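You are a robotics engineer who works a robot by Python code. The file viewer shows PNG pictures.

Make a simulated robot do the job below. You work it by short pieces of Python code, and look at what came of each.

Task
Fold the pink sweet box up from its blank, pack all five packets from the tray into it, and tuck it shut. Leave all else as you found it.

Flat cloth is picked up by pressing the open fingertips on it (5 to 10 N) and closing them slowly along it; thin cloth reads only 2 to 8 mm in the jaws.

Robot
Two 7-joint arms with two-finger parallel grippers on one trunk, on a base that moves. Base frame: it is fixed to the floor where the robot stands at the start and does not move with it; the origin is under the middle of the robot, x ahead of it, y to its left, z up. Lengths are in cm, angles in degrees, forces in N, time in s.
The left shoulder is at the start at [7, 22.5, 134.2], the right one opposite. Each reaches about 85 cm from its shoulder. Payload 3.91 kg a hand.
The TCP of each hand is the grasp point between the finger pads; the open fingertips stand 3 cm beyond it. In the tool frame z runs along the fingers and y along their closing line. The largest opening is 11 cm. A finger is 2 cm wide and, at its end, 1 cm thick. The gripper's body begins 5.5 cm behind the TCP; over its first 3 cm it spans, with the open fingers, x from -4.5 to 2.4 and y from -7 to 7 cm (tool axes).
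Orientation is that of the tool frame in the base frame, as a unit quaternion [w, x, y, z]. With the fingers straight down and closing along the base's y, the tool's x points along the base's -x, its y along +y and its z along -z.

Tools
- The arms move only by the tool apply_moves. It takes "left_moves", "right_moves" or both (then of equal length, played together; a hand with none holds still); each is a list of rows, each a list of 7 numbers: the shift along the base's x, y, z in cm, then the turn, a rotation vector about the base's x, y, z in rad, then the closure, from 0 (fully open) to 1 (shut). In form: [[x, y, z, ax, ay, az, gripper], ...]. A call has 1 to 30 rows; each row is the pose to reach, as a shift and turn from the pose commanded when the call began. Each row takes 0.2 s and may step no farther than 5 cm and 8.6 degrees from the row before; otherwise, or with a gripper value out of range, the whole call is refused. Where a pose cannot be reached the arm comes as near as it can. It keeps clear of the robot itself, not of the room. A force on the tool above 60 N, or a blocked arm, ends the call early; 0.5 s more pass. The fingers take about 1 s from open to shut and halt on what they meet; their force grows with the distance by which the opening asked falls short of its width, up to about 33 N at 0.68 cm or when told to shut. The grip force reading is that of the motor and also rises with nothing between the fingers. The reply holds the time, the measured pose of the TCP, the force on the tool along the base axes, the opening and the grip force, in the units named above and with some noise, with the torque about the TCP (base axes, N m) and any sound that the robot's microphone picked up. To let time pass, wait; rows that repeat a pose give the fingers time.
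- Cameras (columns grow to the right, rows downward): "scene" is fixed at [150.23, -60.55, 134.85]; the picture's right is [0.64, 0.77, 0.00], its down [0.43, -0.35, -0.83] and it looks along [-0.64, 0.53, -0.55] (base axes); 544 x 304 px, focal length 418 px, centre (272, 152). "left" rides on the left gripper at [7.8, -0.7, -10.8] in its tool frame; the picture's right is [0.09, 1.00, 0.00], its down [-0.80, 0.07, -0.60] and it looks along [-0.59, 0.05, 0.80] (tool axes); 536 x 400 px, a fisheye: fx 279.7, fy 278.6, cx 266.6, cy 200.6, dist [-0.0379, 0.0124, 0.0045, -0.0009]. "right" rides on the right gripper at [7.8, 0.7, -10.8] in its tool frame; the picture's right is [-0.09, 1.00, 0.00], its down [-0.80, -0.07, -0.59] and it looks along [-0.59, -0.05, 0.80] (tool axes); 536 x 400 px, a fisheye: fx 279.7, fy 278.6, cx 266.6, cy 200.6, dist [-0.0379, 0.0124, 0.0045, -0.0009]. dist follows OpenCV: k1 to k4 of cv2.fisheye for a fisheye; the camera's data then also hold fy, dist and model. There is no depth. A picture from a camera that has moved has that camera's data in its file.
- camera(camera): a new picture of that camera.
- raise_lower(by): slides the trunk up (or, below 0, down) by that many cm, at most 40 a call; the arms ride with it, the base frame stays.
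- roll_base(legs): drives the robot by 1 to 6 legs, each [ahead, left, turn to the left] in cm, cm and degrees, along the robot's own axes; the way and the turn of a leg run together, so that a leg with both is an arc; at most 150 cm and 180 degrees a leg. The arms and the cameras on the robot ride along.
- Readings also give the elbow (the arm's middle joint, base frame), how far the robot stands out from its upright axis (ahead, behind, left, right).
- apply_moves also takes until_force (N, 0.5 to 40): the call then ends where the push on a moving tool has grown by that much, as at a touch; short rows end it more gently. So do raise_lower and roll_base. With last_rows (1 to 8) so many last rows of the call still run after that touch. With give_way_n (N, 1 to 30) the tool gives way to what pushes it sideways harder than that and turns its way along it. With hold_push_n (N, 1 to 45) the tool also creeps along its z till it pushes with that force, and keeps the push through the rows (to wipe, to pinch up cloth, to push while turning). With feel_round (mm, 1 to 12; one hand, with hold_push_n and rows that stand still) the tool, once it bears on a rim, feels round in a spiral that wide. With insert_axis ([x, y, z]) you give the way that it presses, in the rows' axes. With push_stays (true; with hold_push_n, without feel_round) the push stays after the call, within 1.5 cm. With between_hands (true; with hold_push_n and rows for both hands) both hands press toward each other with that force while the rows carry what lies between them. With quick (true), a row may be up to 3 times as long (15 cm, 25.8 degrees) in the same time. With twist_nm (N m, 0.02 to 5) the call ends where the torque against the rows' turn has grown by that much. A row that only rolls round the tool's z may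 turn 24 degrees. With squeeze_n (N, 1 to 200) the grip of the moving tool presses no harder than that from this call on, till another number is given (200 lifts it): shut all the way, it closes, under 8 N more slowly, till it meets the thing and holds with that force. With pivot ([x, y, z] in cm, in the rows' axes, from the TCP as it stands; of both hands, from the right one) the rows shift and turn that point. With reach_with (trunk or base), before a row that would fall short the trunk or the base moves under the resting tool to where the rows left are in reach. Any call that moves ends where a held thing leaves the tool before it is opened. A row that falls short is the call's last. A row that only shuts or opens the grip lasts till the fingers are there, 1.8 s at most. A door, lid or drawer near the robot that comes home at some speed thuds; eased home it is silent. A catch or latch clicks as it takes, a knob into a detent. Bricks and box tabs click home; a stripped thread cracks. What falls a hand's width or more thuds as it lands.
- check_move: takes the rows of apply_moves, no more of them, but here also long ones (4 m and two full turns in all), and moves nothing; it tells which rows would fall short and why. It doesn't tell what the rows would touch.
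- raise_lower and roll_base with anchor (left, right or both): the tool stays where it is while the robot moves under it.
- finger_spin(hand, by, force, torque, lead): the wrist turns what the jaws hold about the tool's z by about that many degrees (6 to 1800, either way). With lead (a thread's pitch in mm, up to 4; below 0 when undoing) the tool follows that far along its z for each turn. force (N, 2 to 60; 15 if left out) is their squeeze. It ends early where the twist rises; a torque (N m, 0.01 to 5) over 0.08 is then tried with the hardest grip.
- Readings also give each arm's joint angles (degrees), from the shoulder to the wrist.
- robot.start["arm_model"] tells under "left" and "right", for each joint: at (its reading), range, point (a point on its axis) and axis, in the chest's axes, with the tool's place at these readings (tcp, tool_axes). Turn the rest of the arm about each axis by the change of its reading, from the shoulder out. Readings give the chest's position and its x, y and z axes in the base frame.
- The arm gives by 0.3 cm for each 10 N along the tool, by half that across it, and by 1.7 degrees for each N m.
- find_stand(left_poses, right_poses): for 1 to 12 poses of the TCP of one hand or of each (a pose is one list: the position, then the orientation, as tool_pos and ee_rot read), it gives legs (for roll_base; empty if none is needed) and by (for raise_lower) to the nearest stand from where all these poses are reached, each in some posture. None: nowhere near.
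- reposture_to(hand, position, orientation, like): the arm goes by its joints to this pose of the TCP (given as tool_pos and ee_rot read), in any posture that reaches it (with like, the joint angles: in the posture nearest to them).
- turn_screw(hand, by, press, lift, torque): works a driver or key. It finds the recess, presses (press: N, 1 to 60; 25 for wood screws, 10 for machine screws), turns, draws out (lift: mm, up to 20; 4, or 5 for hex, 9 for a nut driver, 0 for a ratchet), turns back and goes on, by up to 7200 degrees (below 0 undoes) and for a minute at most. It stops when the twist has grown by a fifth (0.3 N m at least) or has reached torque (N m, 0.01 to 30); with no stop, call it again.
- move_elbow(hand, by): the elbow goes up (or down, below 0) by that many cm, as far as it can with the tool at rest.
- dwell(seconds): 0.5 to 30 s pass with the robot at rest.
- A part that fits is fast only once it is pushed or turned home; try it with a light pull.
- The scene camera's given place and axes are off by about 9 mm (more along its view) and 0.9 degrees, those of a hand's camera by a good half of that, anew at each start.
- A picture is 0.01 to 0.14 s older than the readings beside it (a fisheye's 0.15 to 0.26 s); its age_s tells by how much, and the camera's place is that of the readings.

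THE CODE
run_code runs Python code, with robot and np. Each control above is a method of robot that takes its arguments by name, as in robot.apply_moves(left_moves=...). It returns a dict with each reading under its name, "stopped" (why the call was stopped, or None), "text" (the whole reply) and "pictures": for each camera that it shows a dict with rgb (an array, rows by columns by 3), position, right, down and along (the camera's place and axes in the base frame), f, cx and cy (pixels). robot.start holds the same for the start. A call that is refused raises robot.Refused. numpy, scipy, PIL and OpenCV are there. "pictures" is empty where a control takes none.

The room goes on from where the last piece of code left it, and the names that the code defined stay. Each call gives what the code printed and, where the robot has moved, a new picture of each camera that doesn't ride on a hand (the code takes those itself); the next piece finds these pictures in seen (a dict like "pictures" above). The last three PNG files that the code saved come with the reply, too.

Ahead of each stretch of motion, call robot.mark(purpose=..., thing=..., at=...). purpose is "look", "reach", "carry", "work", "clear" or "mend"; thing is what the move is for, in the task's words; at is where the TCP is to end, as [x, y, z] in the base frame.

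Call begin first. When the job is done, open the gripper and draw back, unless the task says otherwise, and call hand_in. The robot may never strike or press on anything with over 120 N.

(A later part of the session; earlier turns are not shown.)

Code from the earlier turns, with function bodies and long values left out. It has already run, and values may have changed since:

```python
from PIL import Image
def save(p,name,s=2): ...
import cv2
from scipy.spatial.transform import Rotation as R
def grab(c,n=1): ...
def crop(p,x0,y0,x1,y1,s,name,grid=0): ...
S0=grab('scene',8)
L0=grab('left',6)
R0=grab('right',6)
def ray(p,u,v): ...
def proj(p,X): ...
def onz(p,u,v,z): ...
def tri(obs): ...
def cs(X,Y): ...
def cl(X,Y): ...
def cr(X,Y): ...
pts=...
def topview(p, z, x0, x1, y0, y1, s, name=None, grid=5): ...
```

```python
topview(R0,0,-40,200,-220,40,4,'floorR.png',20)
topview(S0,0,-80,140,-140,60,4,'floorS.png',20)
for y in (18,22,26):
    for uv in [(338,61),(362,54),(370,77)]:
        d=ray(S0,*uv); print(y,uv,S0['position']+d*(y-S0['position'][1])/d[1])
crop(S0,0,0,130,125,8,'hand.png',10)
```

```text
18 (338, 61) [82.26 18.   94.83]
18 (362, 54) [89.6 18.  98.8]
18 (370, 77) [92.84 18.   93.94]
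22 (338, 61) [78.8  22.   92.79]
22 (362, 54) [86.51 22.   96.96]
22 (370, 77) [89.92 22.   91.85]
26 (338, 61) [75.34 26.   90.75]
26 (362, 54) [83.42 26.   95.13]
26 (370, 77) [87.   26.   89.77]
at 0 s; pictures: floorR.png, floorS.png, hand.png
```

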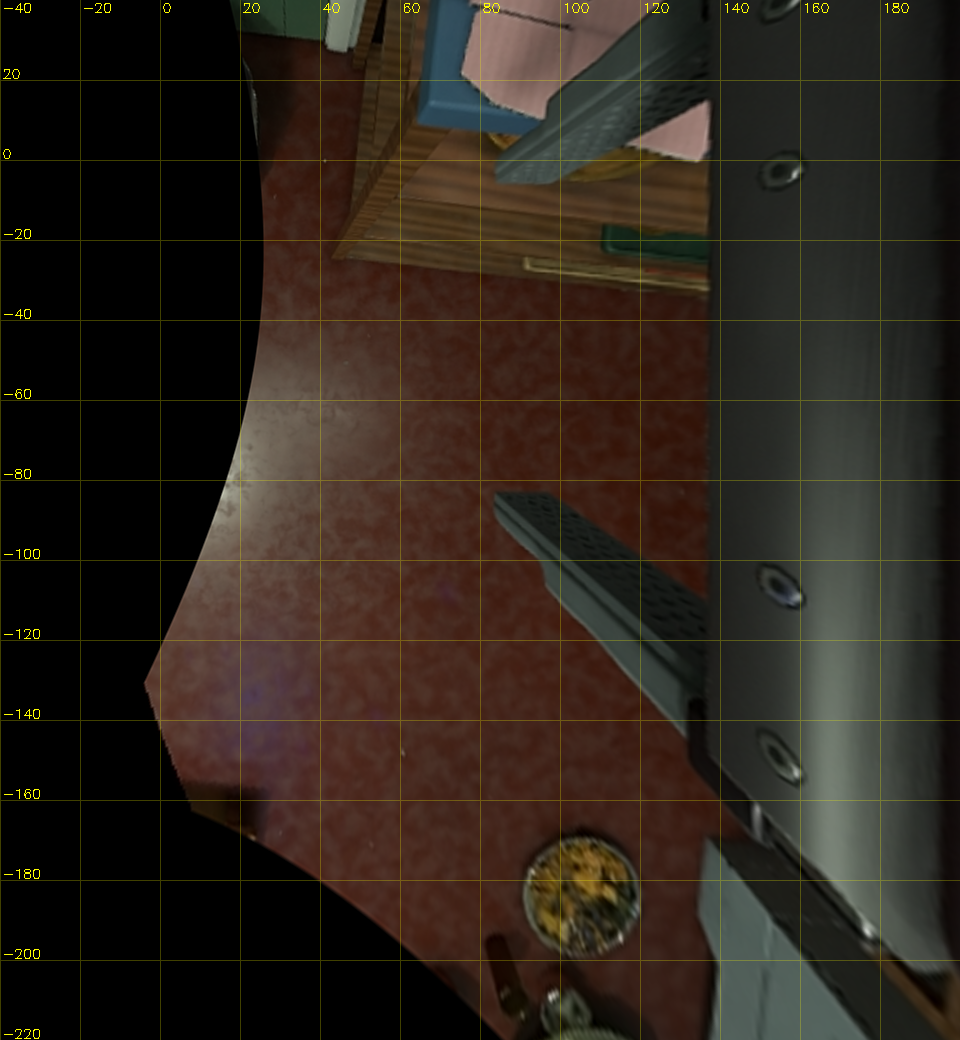

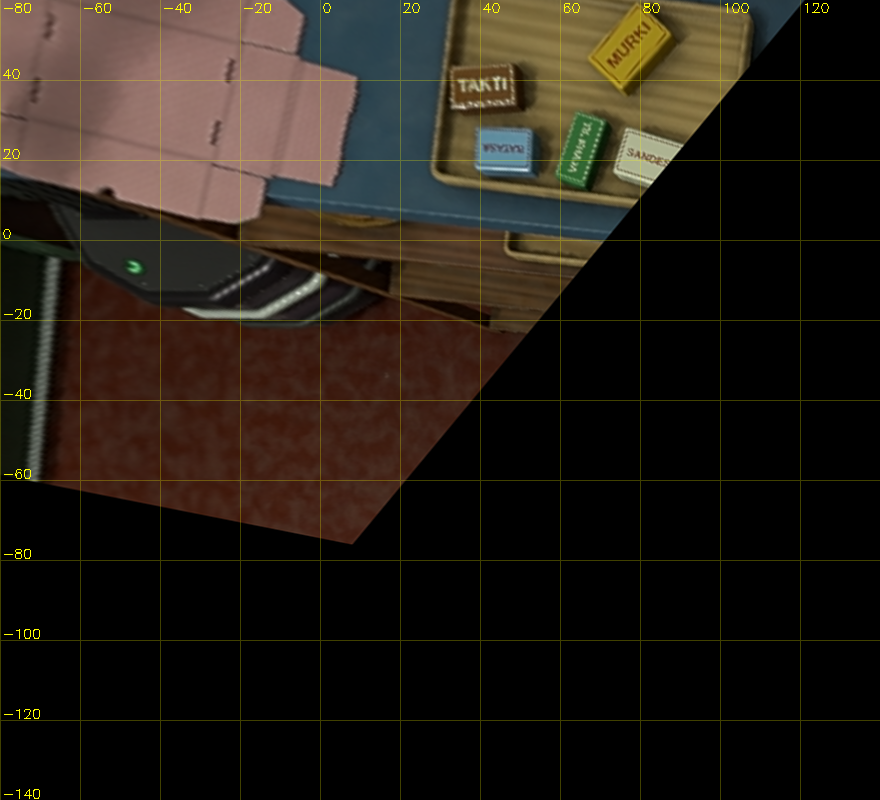

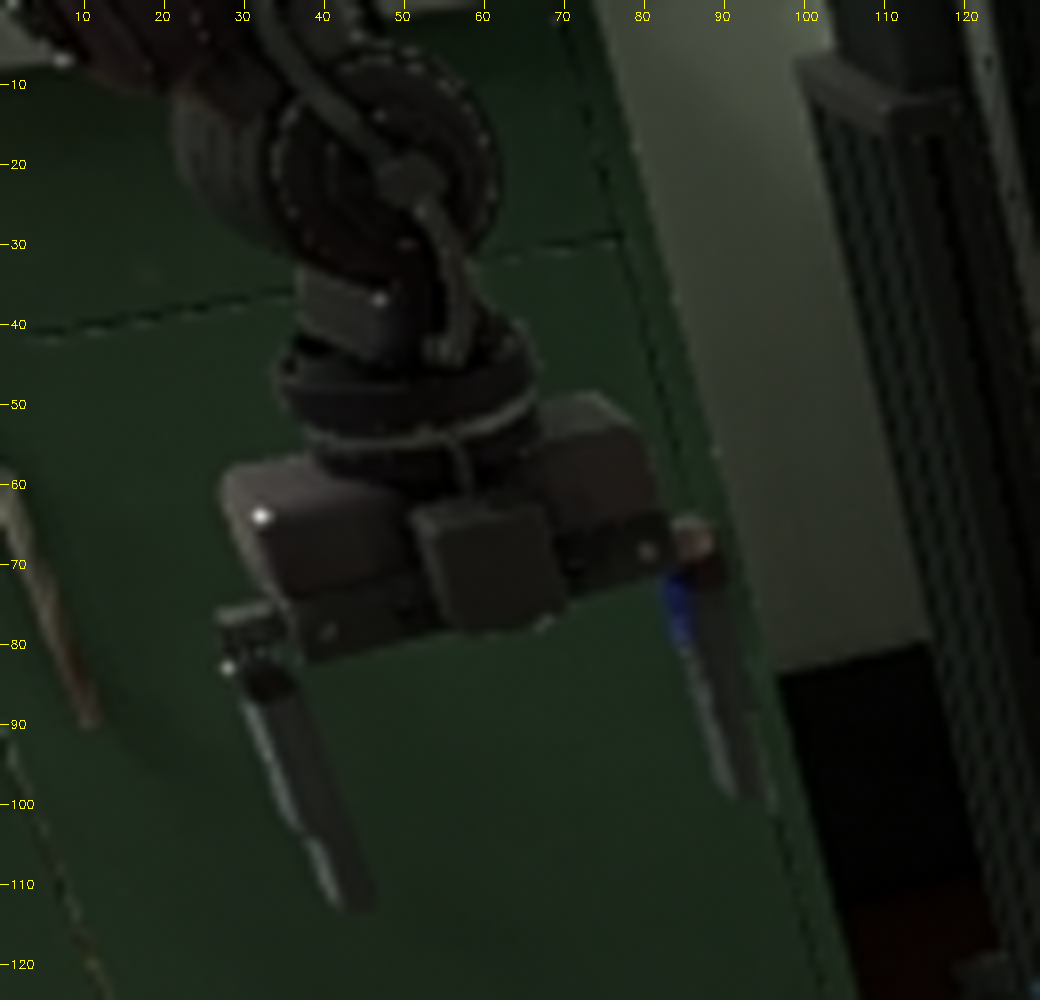

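```python
from scipy.optimize import least_squares
AM=robot.start['arm_model']
def fk(side,q,allp=False):
    m=AM[side]; Rm=np.eye(3); t=np.zeros(3); P_=[]
    for i in range(7):
        a=np.array(m['axis'][i]); p=np.array(m['point'][i])
        P_.append(Rm@p+t)
        Ri=R.from_rotvec(a/np.linalg.norm(a)*np.radians(q[i]-m['at'][i])).as_matrix()
        t=t+Rm@(p-Ri@p); Rm=Rm@Ri
    pos=Rm@np.array(m['tcp'])+t; Rt=Rm@np.array(m['tool_axes']).T
    return (pos,Rt,P_) if allp else (pos,Rt)
def ik(side,pos,Rt,q0,wq=0.002):
    rg=np.array(AM[side]['range']); mid=rg.mean(1); half=(rg[:,1]-rg[:,0])/2
    def f(q):
        p,r=fk(side,q)
        return np.r_[p-pos,20*R.from_matrix(r@Rt.T).as_rotvec(),0.15*((q-mid)/half)**3,wq*(q-q0)]
    s=least_squares(f,np.clip(q0,rg[:,0]+1,rg[:,1]-1),bounds=(rg[:,0],rg[:,1]))
    return s.x,np.linalg.norm(s.fun[:6]),np.min(np.minimum(s.x-rg[:,0],rg[:,1]-s.x))
def Rz(a): return R.from_euler('z',a,degrees=True).as_matrix()
def Rx(a): return R.from_euler('x',a,degrees=True).as_matrix()
def Ry(a): return R.from_euler('y',a,degrees=True).as_matrix()
# box frame u(right) v(back) w(up). default tool: x=-v, y=-u, z=-w
D0=np.array([[0,-1,0],[-1,0,0],[0,0,-1.]]).T
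def ori(right=0,fwd=0,yaw=0):
    # hand's top leans to +u by right, towards the robot (-v) by fwd; yaw about own axis (ccw from above)
    return Rx(fwd)@Ry(right)@Rz(yaw)@D0
tests={'right':[((5,-14,-1),ori(0,55)),((5,-8,5),ori(0,30)),((5,-3,5),ori(0,10)),((10,28,0),ori(0,0)),((9,15,10),ori(40,0)),((9,5,5),ori(45,0)),
 ((15,8,3),ori(35,0)),((24,0,0),ori(0,0)),((20,-7,0),ori(0,0)),((10,0,2),ori(0,0)),((10,0,13),ori(10,0)),((20,0,4),ori(50,0))],
 'left':[((-5,-2,0),ori(-25,10)),((-24,0,-1),ori(-50,0)),((-10,0,2),ori(0,0)),((-15,8,3),ori(-35,0)),((0,-7,7),ori(0,45))]}
for dist in (44,50,56):
  for dz in (44,50,56,60):
    out=[]
    for side in tests:
        q0=np.array([20,30,-30,90,-30,-60,50.])
        for tip,Rt in tests[side]:
            tcp=np.array(tip)-3*Rt[:,2]
            C=Rz(-90)  # box->chest axes
            q,e,mg=ik(side,C@(tcp+[0,dist,-dz]),C@Rt,q0,0.0005)
            out.append('%3d'%mg if e<0.3 else '  X')
    print(dist,dz,' '.join(out))
```

```text
44 44  11  14   9   X  23  27  24   8  13   5   X  30  25  30   5  24  19
44 50  27  22  19   X  24  29  26  18  16  15   0  31  28  31  15  26  25
44 56  29  34  29   X  26  30  27  26  19  22   8  32  33  33  22  27  22
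44 60  30  41  35   X  20  31  29  34  34  27  15  33  38  31  27  28  26
50 44  10  22  11   X  26  26  23  10   8   8   X  28  25  29   8  23  25
50 50  30  30  20   X  19  27  25  20  18  17   1  29  27  31  17  25  32
50 56  32  39  26   X  18  29  24  30  25  22  10  31  31  26  22  24  25
50 60  33  47  31   X   X  29  21  35  33  27  13  33  35   5  26  21  30
56 44  29  29  14   X   X  26  23  14  10  12  14  27  24  31  12  23  32
56 50  32  39  19   X   X  20  21  25  19  17  15  30  26  23  17  21  41
56 56  35  47  25   X   X  18   X  33  28  23  12  24  29   X  23   X  41
56 60  34  45  28   X   X   X   X  33  34  23  13   5  34   X  23   X  38
at 0 s; pictures: none, as the robot has not moved
```

```python
def leg(p0,p1):
    th=np.radians(p1[2]-p0[2]); d=Rz(-p0[2])[:2,:2]@(np.array(p1[:2])-np.array(p0[:2]))
    if abs(th)<1e-6: return [float(d[0]),float(d[1]),0.0]
    V=np.array([[np.sin(th),-(1-np.cos(th))],[1-np.cos(th),np.sin(th)]])/th
    a=np.linalg.solve(V,d); return [float(a[0]),float(a[1]),float(np.degrees(th))]
legs=[leg((0,0,0),(0,-27,0)),leg((0,-27,0),(51.8,-63.8,77))]
print(legs)
robot.mark(purpose='reach',thing='blank of the pink sweet box',at=[53.8,-19.5,94])
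r=robot.roll_base(legs=legs)
print(r['text'])
L1=grab('left',4); R1=grab('right',4)
save(L1,'l.png');save(R1,'r.png')
```

```text
[[0.0, -27.0, 0.0], [19.03069868322685, -65.89423767672669, 77.0]]
clock: 5.8
left_tool_pos: [52.46, -17.92, 93.82]
left_ee_rot: [-0.002, -0.633, 0.774, 0.0]
left_contact_force: [-0.1, 0.1, 0.2]
left_wrist_torque: [-0.01, 0.01, 0.01]
left_finger_gap: 10.99
left_grasp_force: 0.1
left_joint angles: [2.3, -5.5, -15.5, 103.2, -16.0, -107.3, 31.0]
left_elbow: [34.71, -48.24, 104.44]
right_tool_pos: [99.09, -28.7, 87.14]
right_ee_rot: [-0.003, -0.633, 0.774, 0.0]
right_contact_force: [0.1, -0.4, -0.5]
right_wrist_torque: [-0.02, 0.0, 0.03]
right_finger_gap: 11.01
right_grasp_force: 0.1
right_joint angles: [31.7, 62.7, -50.5, 85.8, -72.6, -21.9, 100.8]
right_elbow: [102.31, -56.11, 122.33]
trunk travel left (down, up): [-83.7, 10.3]
robot x, y, heading: [52.24, -62.46, 78.6]
stands out: [48.7, 26.5, 28.1, 56.0]
chest position: [52.27, -61.9, 134.23]
chest axes: [[0.1981, 0.9802, -0.0034], [-0.9802, 0.1982, 0.0033], [0.0039, 0.0027, 1.0]]
cut short: leg 2
at 6 s; pictures: scene, l.png, r.png
```

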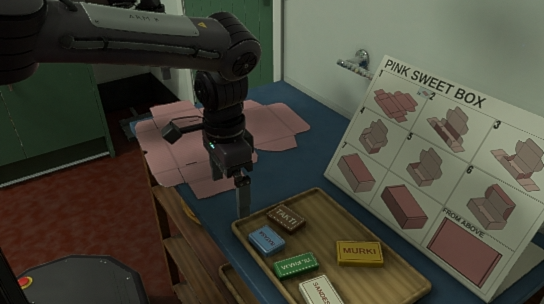

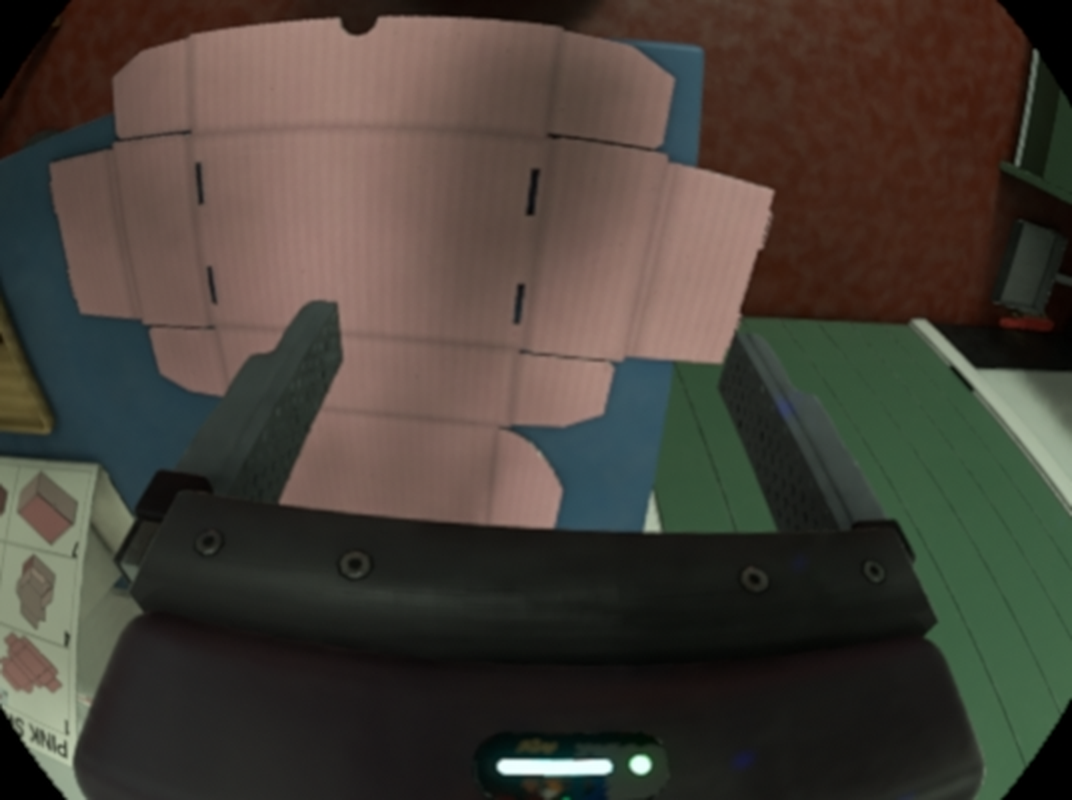

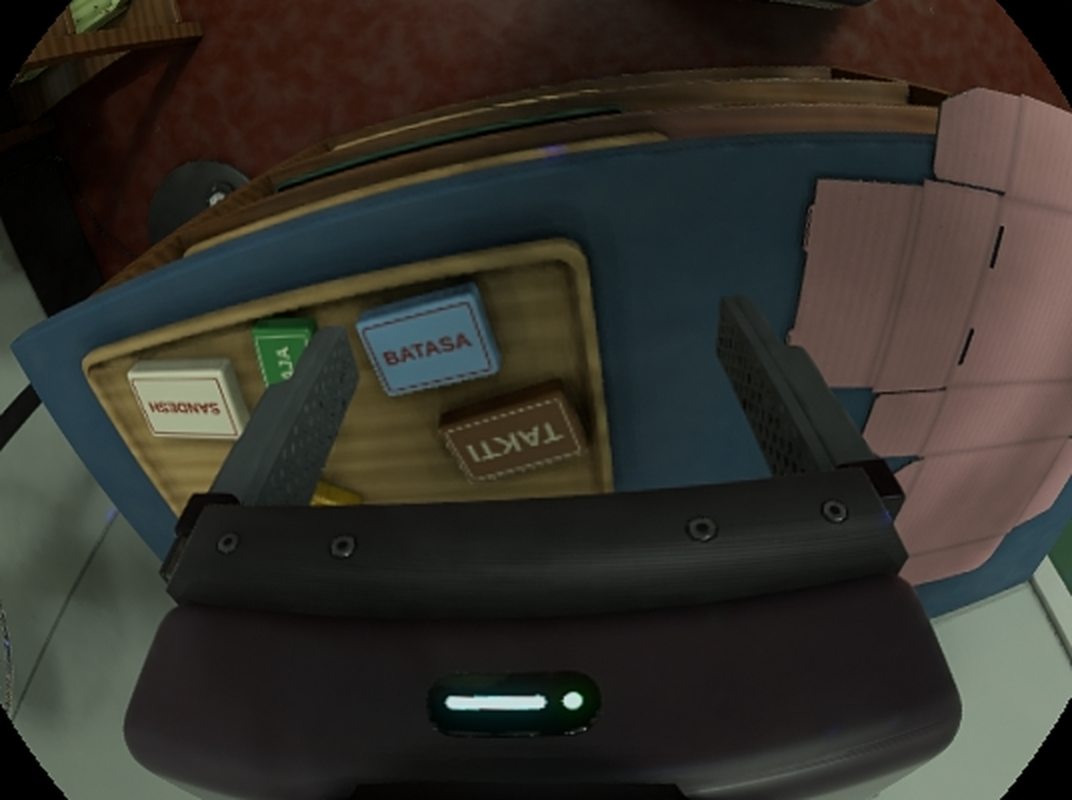

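```python
crop(L1,15,0,215,215,7,'l1.png',10)
crop(L1,215,0,400,270,6,'l2.png',10)
crop(R1,380,35,536,305,6,'r1.png',10)
S1=grab('scene',6)
```

```text
at 6 s; pictures: l1.png, l2.png, r1.png
```

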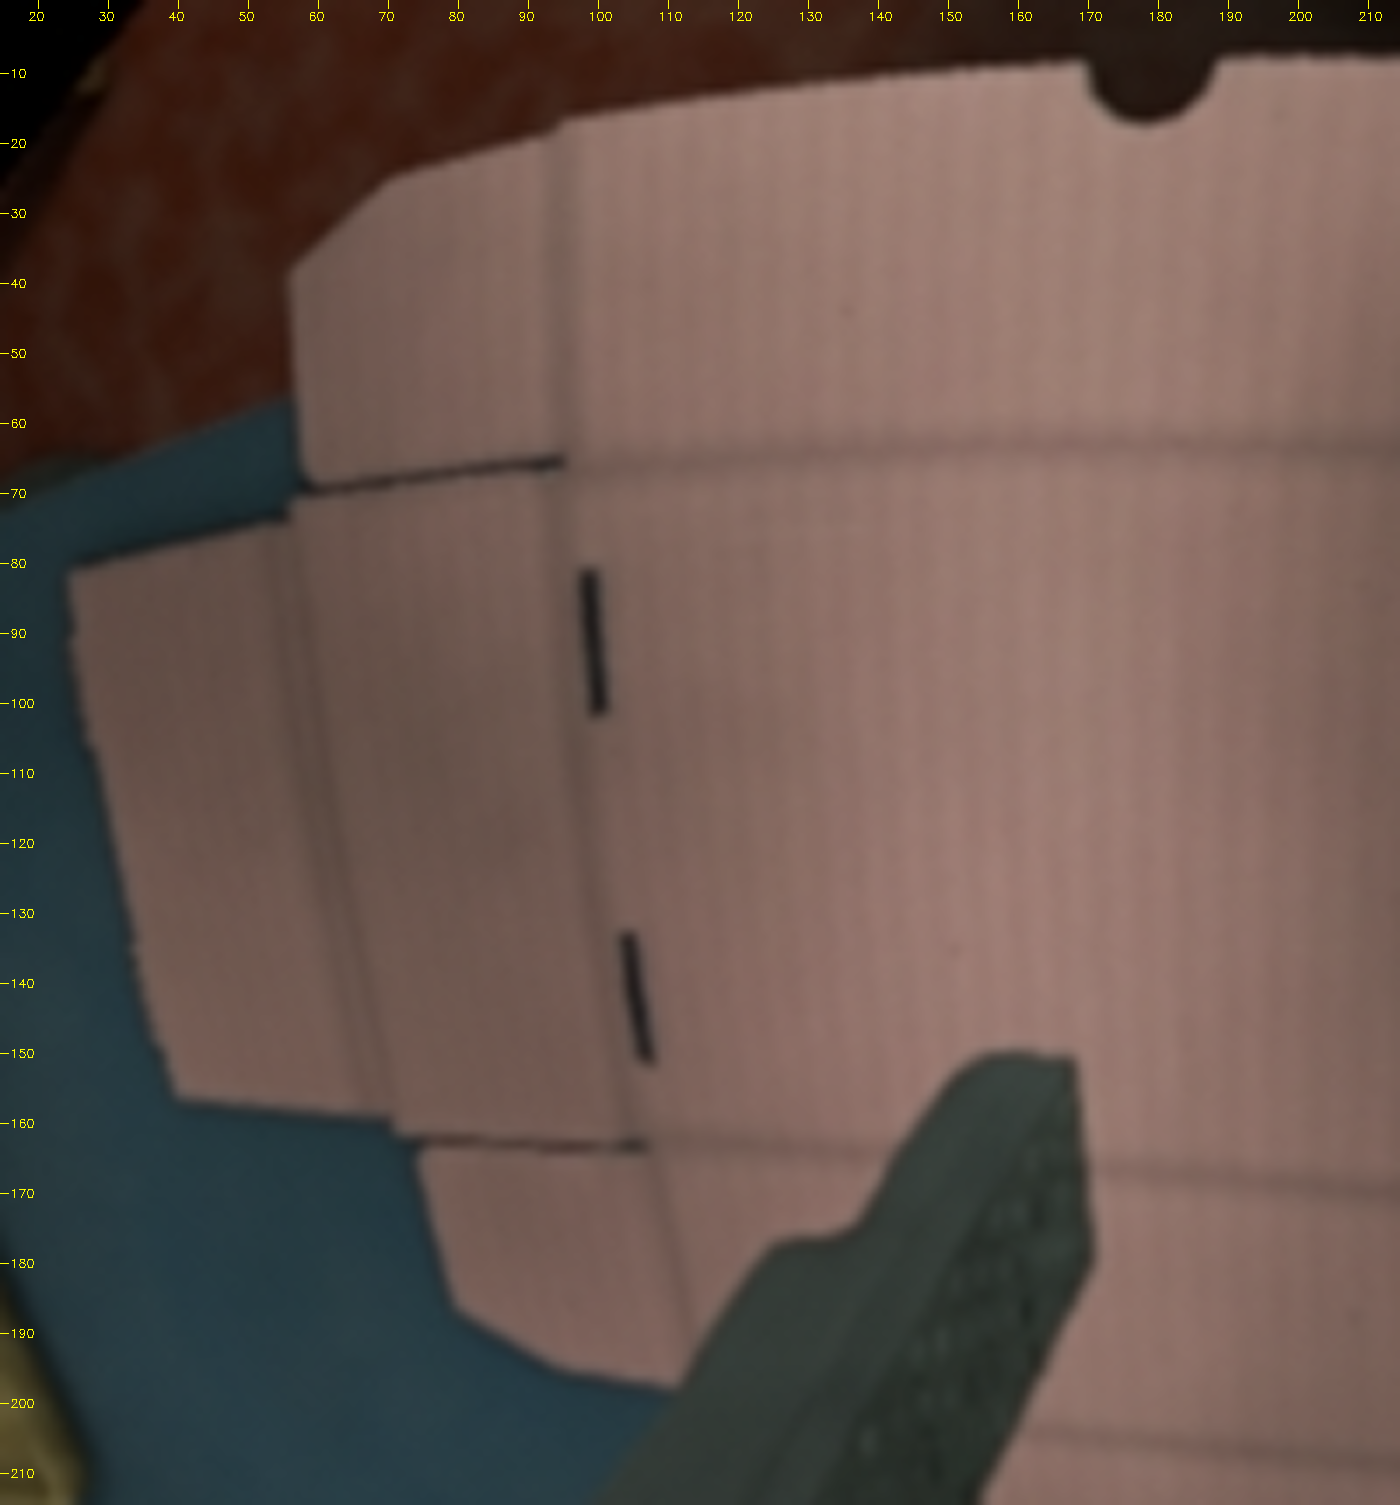

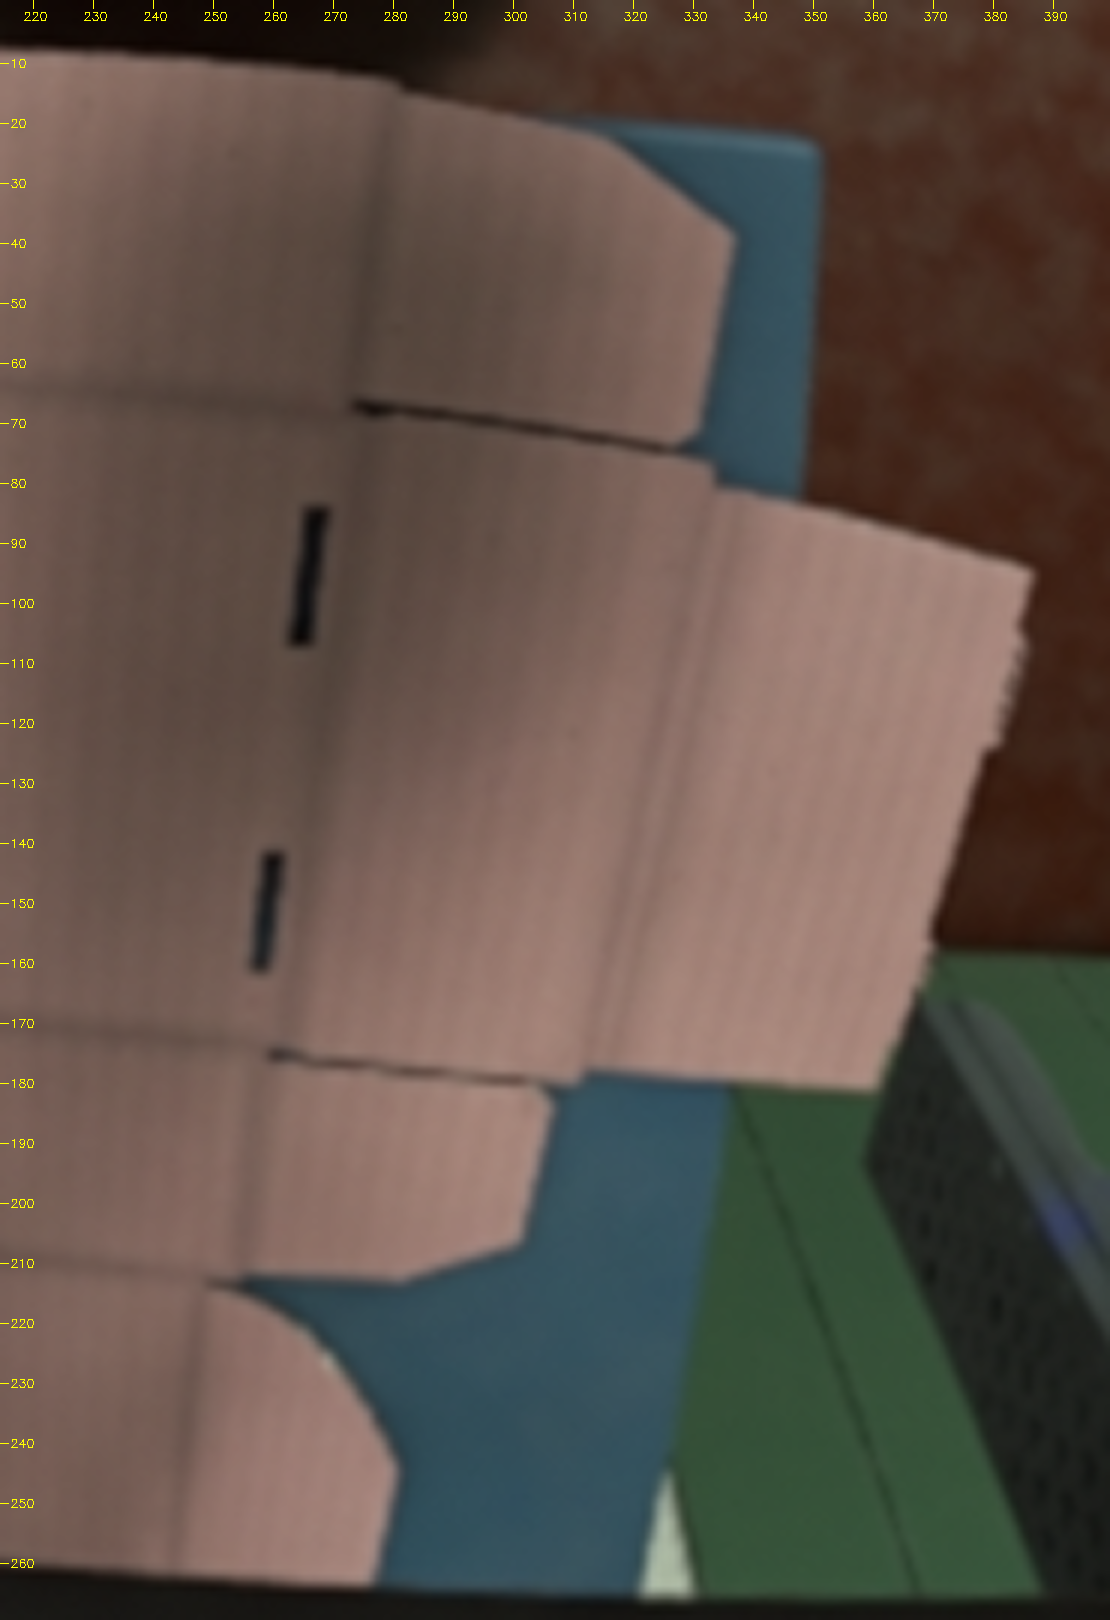

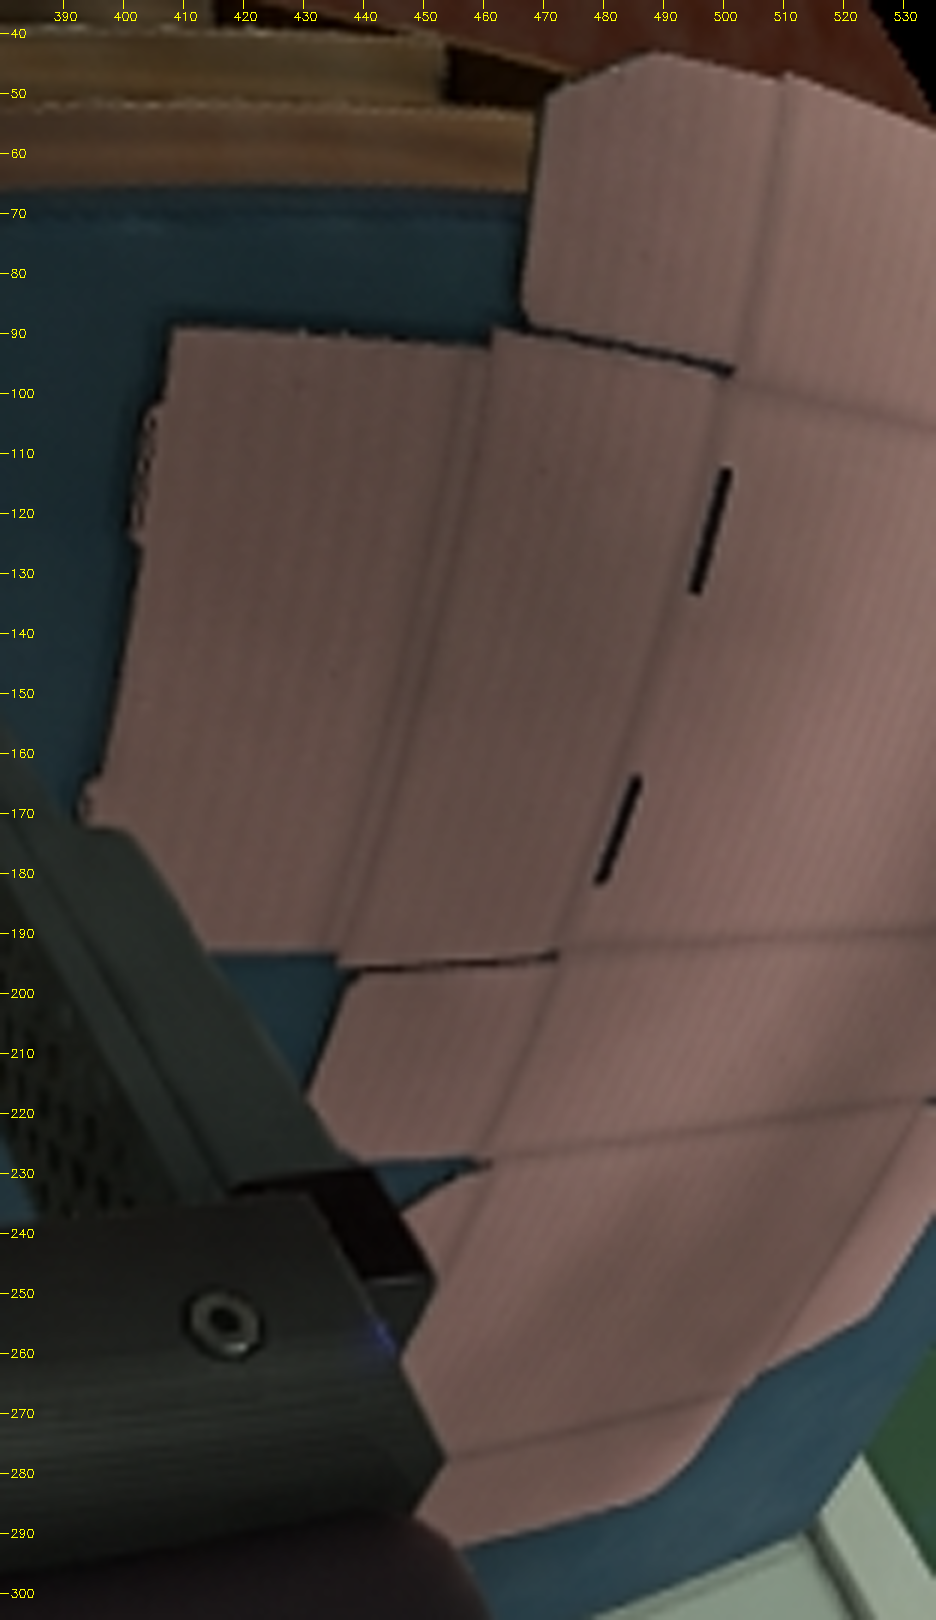

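```python
def c_(x0,y0,s): return lambda X,Y:(x0+X/s-0.5,y0+Y/s-0.5)
a=c_(15,0,7); b=c_(215,0,6); c=c_(380,35,6)
obs=[] # (cam name, key, su, sv, uv)
def O(n,k,su,sv,uv): obs.append((n,k,su,sv,np.array(uv)))
# L1
O('L1','so',1,-1,a(589,568));O('L1','si',1,-1,a(599,717));O('L1','si',1,1,a(628,931));O('L1','so',1,1,a(646,1065))
O('L1','so',-1,-1,b(318,507));O('L1','si',-1,-1,b(300,647));O('L1','si',-1,1,b(274,851));O('L1','so',-1,1,b(259,972))
O('L1','k',1,-1,a(565,461));O('L1','k',1,1,a(648,1146));O('L1','k',-1,-1,b(353,405));O('L1','k',-1,1,b(268,1054))
O('L1','i',1,-1,a(68,571));O('L1','i',1,1,a(175,1101));O('L1','i',-1,-1,b(1035,570));O('L1','i',-1,1,b(877,1092))
O('L1','o',1,-1,a(288,499));O('L1','o',1,1,a(394,1135));O('L1','o',-1,-1,b(715,462));O('L1','o',-1,1,b(582,1085))
O('L1','e1',1,-1,a(288,272));O('L1','e1',1,1,a(455,1308));O('L1','e1',-1,-1,b(737,235));O('L1','e1',-1,1,b(522,1244))
O('L1','e2',1,-1,a(390,178));O('L1','e2',-1,-1,b(608,138));O('L1','e2',-1,1,b(405,1282))
O('L1','f',1,-1,a(560,120));O('L1','f',-1,-1,b(402,80));O('L1','l',-1,1,b(207,1283));O('L1','fl1',-1,1,b(401,1468))
# R1
O('R1','so',1,-1,c(727,467));O('R1','si',1,-1,c(694,594));O('R1','si',1,1,c(637,775));O('R1','so',1,1,c(599,884))
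O('R1','k',1,-1,c(733,371));O('R1','k',1,1,c(558,956));O('R1','i',1,-1,c(172,327));O('R1','o',1,-1,c(493,326));O('R1','o',1,1,c(337,967))
O('R1','e1',1,-1,c(546,95));O('R1','e2',1,-1,c(655,52));O('R1','e1',1,1,c(307,1099));O('R1','f',1,-1,c(785,72));O('R1','l',1,1,c(492,1164))
# L0
O('L0','so',-1,-1,cl(260,525));O('L0','si',-1,-1,cl(333,544));O('L0','si',-1,1,cl(456,577));O('L0','so',-1,1,cl(542,601))
O('L0','k',-1,-1,cl(210,501));O('L0','i',-1,-1,cl(232,53));O('L0','i',-1,1,cl(643,116));O('L0','o',-1,1,cl(630,380));O('L0','o',-1,-1,cl(204,290))
O('L0','e1',-1,-1,cl(96,282));O('L0','e1',-1,1,cl(791,438));O('L0','e2',-1,1,cl(825,540));O('L0','l',-1,1,cl(822,689));O('L0','fl1',-1,1,cl(1070,572));O('L0','fl2',-1,1,cl(1250,624));O('L0','fl3',-1,1,cl(1254,797));O('L0','lc',-1,1,cl(1274,802));O('L0','t0',-1,1,cl(1272,821))
# R0
O('R0','so',-1,-1,cr(544,713));O('R0','si',-1,-1,cr(634,729));O('R0','si',-1,1,cr(753,757));O('R0','so',-1,1,cr(821,771))
O('R0','k',-1,-1,cr(486,680));O('R0','k',-1,1,cr(875,768));O('R0','i',-1,-1,cr(762,69));O('R0','i',-1,1,cr(1099,268));O('R0','o',-1,-1,cr(612,385));O('R0','o',-1,1,cr(996,538))
O('R0','e1',-1,-1,cr(426,352));O('R0','e1',-1,1,cr(1075,590));O('R0','l',-1,1,cr(984,822));O('R0','l',1,1,cr(610,1318))
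# S0
for k,su,sv,X,Y in [('so',-1,-1,360,341),('si',-1,-1,440,322),('si',-1,1,553,294),('so',-1,1,630,276),('so',1,-1,527,640),('si',1,-1,615,618),('si',1,1,744,582),('so',1,1,825,561),
 ('i',-1,-1,237,184),('i',-1,1,553,120),('i',1,-1,623,916),('i',1,1,1037,790),('k',1,-1,465,663),('k',1,1,889,551),('k',-1,-1,303,349),('k',-1,1,680,264),('l',1,1,1063,489),('l',-1,1,845,232),
 ('fl2',-1,1,1047,117),('fl2',1,1,1419,492),('fl1',1,1,1285,530),('fl3',1,1,1394,405),('e1',1,1,1098,615),('e2',1,1,1103,565),('e1',1,-1,375,823)]:
    O('S0',k,su,sv,cs(X,Y))
dims0={'so':(10.4,4.8),'si':(10.4,2.1),'k':(10.7,6.9),'i':(24,6.2),'o':(17.4,6.8),'e1':(17,10.8),'e2':(14.8,12.8),'f':(10.7,13.2),'l':(9.8,13.3),'fl1':(15.2,20),'fl2':(15.2,24.5),'fl3':(10,25.8),'lc':(9.9,26.3),'t0':(9.3,26.3)}
keys=list(dims0)
def corr(p,e):
    # e: shift (cam axes, cm) and rotvec (cam axes, rad)
    q=dict(p); M=np.array([p['right'],p['down'],p['along']]).T
    U,_,Vt=np.linalg.svd(M); M=U@Vt
    q['position']=p['position']+M@e[:3]; M2=M@R.from_rotvec(e[3:6]).as_matrix()
    q['right'],q['down'],q['along']=M2[:,0],M2[:,1],M2[:,2]; return q
def toolcam(side):
    p=dict(L0 if side=='left' else R0); s=-1 if side=='left' else 1
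    r0=robot.start; Rt=R.from_quat(np.roll(r0[side+'_ee_rot'],-1)).as_matrix()
    p['position']=Rt.T@(p['position']-np.array(r0[side+'_tool_pos']))
    for k in('right','down','along'): p[k]=Rt.T@p[k]
    return p
TC={s:toolcam(s) for s in('left','right')}
print(TC['left']['position'],TC['right']['position'])
tipobs={'left':[((1,-5.5,3),(168,150.3)),((-1,-5.5,3),(171,179.5)),((1,5.5,3),(367.7,166.5)),((-1,5.5,3),(358.5,193))]}
for s in TC: print(s,[proj(TC[s],np.array(X)) for X,_ in tipobs['left']])
cams={'L0':L0,'L1':L1,'R0':R0,'R1':R1,'S0':S0}
def unpack(x):
    return x[:4],x[4:10],x[10:16],x[16:22],x[22:25],{k:x[25+2*i:27+2*i] for i,k in enumerate(keys)}
def res(x):
    B,eS,eL,eR,od,dm=unpack(x); out=[]
    C={n:corr(p,{'L':eL,'R':eR,'S':eS}[n[0]]) for n,p in cams.items()}
    for n,k,su,sv,uv in obs:
        Bq=B.copy()
        if n in('L0','R0','S0'): Bq[:3]+=od
        X=Rz(Bq[2])@np.array([su*dm[k][0],sv*dm[k][1],0])+[Bq[0],Bq[1],Bq[3]]
        out.extend((proj(C[n],X)-uv)/0.5)
    out.extend(eS/np.r_[.6,.6,.9,[0.01]*3]); out.extend(eL/np.r_[[.3]*3,[0.006]*3]); out.extend(eR/np.r_[[.3]*3,[0.006]*3]); out.extend(od/[.3,.3,.3])
    return np.array(out)
x0=np.r_[62.6,-16.5,-13,74.7,np.zeros(21),np.array([dims0[k] for k in keys]).ravel()]
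sol=least_squares(res,x0,loss='soft_l1'); B,eS,eL,eR,od,dm=unpack(sol.x)
cov=np.linalg.inv(sol.jac.T@sol.jac)
print('B',B,np.sqrt(np.diag(cov))[:4]); print(eS[:3],np.degrees(eS[3:]),eL[:3],np.degrees(eL[3:]),eR[:3],np.degrees(eR[3:]),od); print(dm)
rr=res(sol.x)[:2*len(obs)].reshape(-1,2)*0.5; print('rms',np.sqrt((rr**2).mean()))
for o,e in zip(obs,rr):
    if abs(e).max()>1: print(o[:4],e)
for s,e in(('left',eL),('right',eR)): print(s,[proj(corr(TC[s],e),np.array(X)) for X,_ in tipobs['left']])
crop(R1,100,130,440,270,4,'r1.png',10); crop(L1,100,130,440,270,4,'l1.png',10)
```

```text
[  7.63  -0.66 -10.7 ] [  7.71   0.61 -10.89]
left [array([169.95, 143.87]), array([172.81, 174.11]), array([363.07, 158.96]), array([354.67, 187.44])]
right [array([172.84, 158.97]), array([181.1 , 187.17]), array([363.59, 143.66]), array([360.87, 173.54])]
B [ 63.25 -16.77 -13.38  74.46] [0.18 0.18 0.22 0.32]
[0.1  0.77 0.94] [-0.17 -0.39  0.33] [ 0.08 -0.06  0.08] [-0.02  0.09  0.28] [-0.06  0.09 -0.78] [-0.31  0.06 -0.17] [ 0.01 -0.08 -0.13]
{'so': array([10.2,  4.9]), 'si': array([10.21,  2.13]), 'k': array([10.6 ,  6.87]), 'i': array([24.04,  6.13]), 'o': array([17.28,  6.85]), 'e1': array([16.83, 11.22]), 'e2': array([14.32, 12.57]), 'f': array([10.63, 13.03]), 'l': array([ 9.83, 13.16]), 'fl1': array([15.23, 18.75]), 'fl2': array([15.19, 23.49]), 'fl3': array([10.  , 25.36]), 'lc': array([ 9.99, 25.93]), 't0': array([ 9.34, 26.11])}
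rms 0.5999333871795152
('R1', 'e1', 1, 1) [-2.44  4.83]
('R0', 'o', -1, -1) [ 1.29 -0.21]
('R0', 'e1', -1, -1) [ 1.65 -0.73]
('R0', 'l', 1, 1) [ 3.22 -3.2 ]
left [array([167.4 , 145.12]), array([170.55, 175.41]), array([361.63, 159.19]), array([353.34, 187.85])]
right [array([177.7 , 157.56]), array([185.3 , 184.61]), array([360.08, 143.59]), array([357.55, 172.1 ])]
at 6 s; pictures: r1.png, l1.png
```

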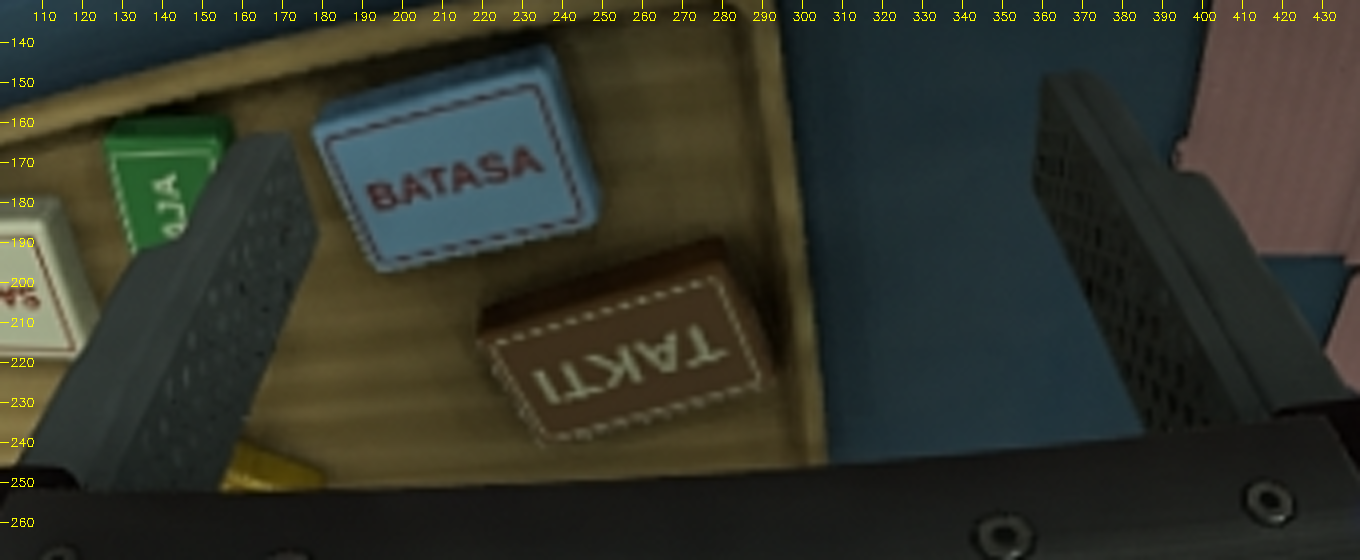

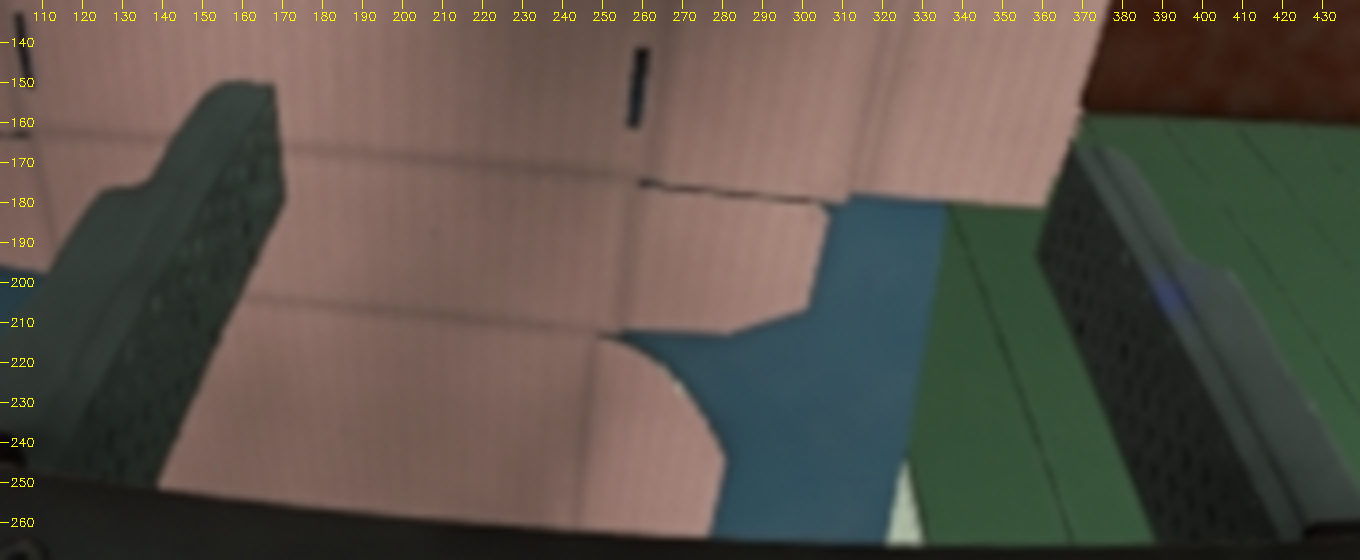

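```python
def grab(c,n=3):
    ps=[robot.camera(camera=c)['pictures'][c] for i in range(n)]
    p=dict(ps[-1]); p['rgb']=np.mean([q['rgb'] for q in ps],0).astype(np.uint8)
    for k in('position','right','down','along'): p[k]=np.mean([q[k] for q in ps],0)
    p['sd']=np.std([q['position'] for q in ps],0)
    return p
L1=grab('left',6);R1=grab('right',6); print(L1['sd'],L1['position'],cams['L1']['position'])
cams['L1']=L1;cams['R1']=R1
def quat2R(q): return R.from_quat(np.roll(q,-1)).as_matrix()
for s,p in(('left',L1),('right',R1)):
    Rt=quat2R(r[s+'_ee_rot']); print(Rt.T@(p['position']-r[s+'_tool_pos']),Rt.T@p['right'],Rt.T@p['down'],Rt.T@p['along'])
    print(np.round([Rt.T@p['right'],Rt.T@p['down'],Rt.T@p['along']],4).tolist())
```

```text
[0. 0. 0.] [ 51.8  -25.72 104.71] [ 51.8  -25.72 104.71]
[  7.81  -0.87 -10.87] [0.09 1.   0.  ] [-0.8   0.07 -0.6 ] [-0.59  0.05  0.8 ]
[[0.0878, 0.9962, 0.0006], [-0.7998, 0.071, -0.596], [-0.5938, 0.0519, 0.803]]
[  7.86   0.77 -10.85] [-0.09  1.    0.  ] [-0.8  -0.07 -0.6 ] [-0.59 -0.05  0.8 ]
[[-0.0884, 0.9961, 0.0013], [-0.8001, -0.0702, -0.5959], [-0.5934, -0.0537, 0.8032]]
at 6 s; pictures: none, as the robot has not moved
```

```python
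def toolcam(side):
    p=dict(L0 if side=='left' else R0); s=1 if side=='left' else -1
    ya=np.radians(5.06); pi_=np.radians(36.5)
    p['position']=np.array([7.8,-0.69*s,-10.8])
    p['right']=np.array([s*np.sin(ya),np.cos(ya),0]); p['along']=np.array([-np.sin(pi_)*np.cos(ya),s*np.sin(pi_)*np.sin(ya),np.cos(pi_)]); p['down']=np.cross(p['along'],p['right'])
    return p
TC={s:toolcam(s) for s in('left','right')}
tipobs={'left':[((1,-1),(167.6,150.3)),((-1,-1),(171,179.3)),((1,1),(367.5,165.5)),((-1,1),(358.5,193))],
 'right':[((1,-1),(171.3,163.3)),((-1,-1),(179,188.5)),((1,1),(359.7,147.7)),((-1,1),(357.3,176))]}
obs=[o for o in obs if o[:4] not in [('R1','e1',1,1),('R0','l',1,1)]]
def res2(x):
    out=list(res(x[:-3])); B,eS,eL,eR,od,dm=unpack(x); hw,zt,g=x[-3:]
    for s,e in(('left',eL),('right',eR)):
        for (sx,sy),uv in tipobs[s]: out.extend((proj(corr(TC[s],e),np.array([sx*hw,sy*g,zt]))-uv)/0.8)
    out.extend([(hw-1)/0.15,(zt-3)/0.2,(g-5.5)/0.05]); return np.array(out)
sol=least_squares(res2,np.r_[sol.x[:len(x0)],1,3,5.5],loss='soft_l1'); B,eS,eL,eR,od,dm=unpack(sol.x)
cov=np.linalg.inv(sol.jac.T@sol.jac)
print('B',B,np.sqrt(np.diag(cov))[:4],sol.x[-3:]); print(eS[:3],np.degrees(eS[3:]),eL[:3],np.degrees(eL[3:]),eR[:3],np.degrees(eR[3:]),od); print(dm)
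print(res2(sol.x)[-19:]*0.8, np.sqrt(np.mean(res2(sol.x)[:2*len(obs)]**2))*0.5)
E={'scene':eS,'left':eL,'right':eR}
def inbox(p,B):
    q=dict(p); M=Rz(-B[2]); q['position']=M@(p['position']-[B[0],B[1],B[3]])
    for k in('right','down','along'): q[k]=M@p[k]
    return q
topview(inbox(corr(L1,eL),B),0,-27,27,-16,20,28,'t1.png',2)
topview(inbox(corr(S0,eS),B),0,-27,27,-16,34,24,'t2.png',2)
topview(inbox(corr(L0,eL),B),0,-27,10,-16,34,24,'t3.png',2);
```

```text
B [ 63.38 -16.69 -13.29  74.26] [0.04 0.09 0.12 0.27] [0.95 2.8  5.52]
[0.14 0.85 1.64] [-0.19 -0.46  0.25] [-0.1  -0.21  0.46] [-0.08  0.12  0.19] [ 0.07 -0.04 -0.42] [-0.45  0.03 -0.14] [-0.09 -0.16 -0.1 ]
{'so': array([10.14,  4.88]), 'si': array([10.15,  2.11]), 'k': array([10.53,  6.83]), 'i': array([23.89,  6.11]), 'o': array([17.18,  6.81]), 'e1': array([16.74, 11.18]), 'e2': array([14.23, 12.5 ]), 'f': array([10.57, 12.95]), 'l': array([ 9.74, 13.11]), 'fl1': array([15.13, 18.64]), 'fl2': array([15.09, 23.36]), 'fl3': array([ 9.92, 25.22]), 'lc': array([ 9.91, 25.79]), 't0': array([ 9.26, 25.96])}
[ 0.27  0.04 -0.04  0.24 -0.45 -0.15  0.07 -0.32 -0.15 -0.71 -0.06  0.16  0.23  0.56 -0.02 -0.02 -0.28 -0.82  0.29] 0.3339078434957984
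at 6 s; pictures: t1.png, t2.png, t3.png
```

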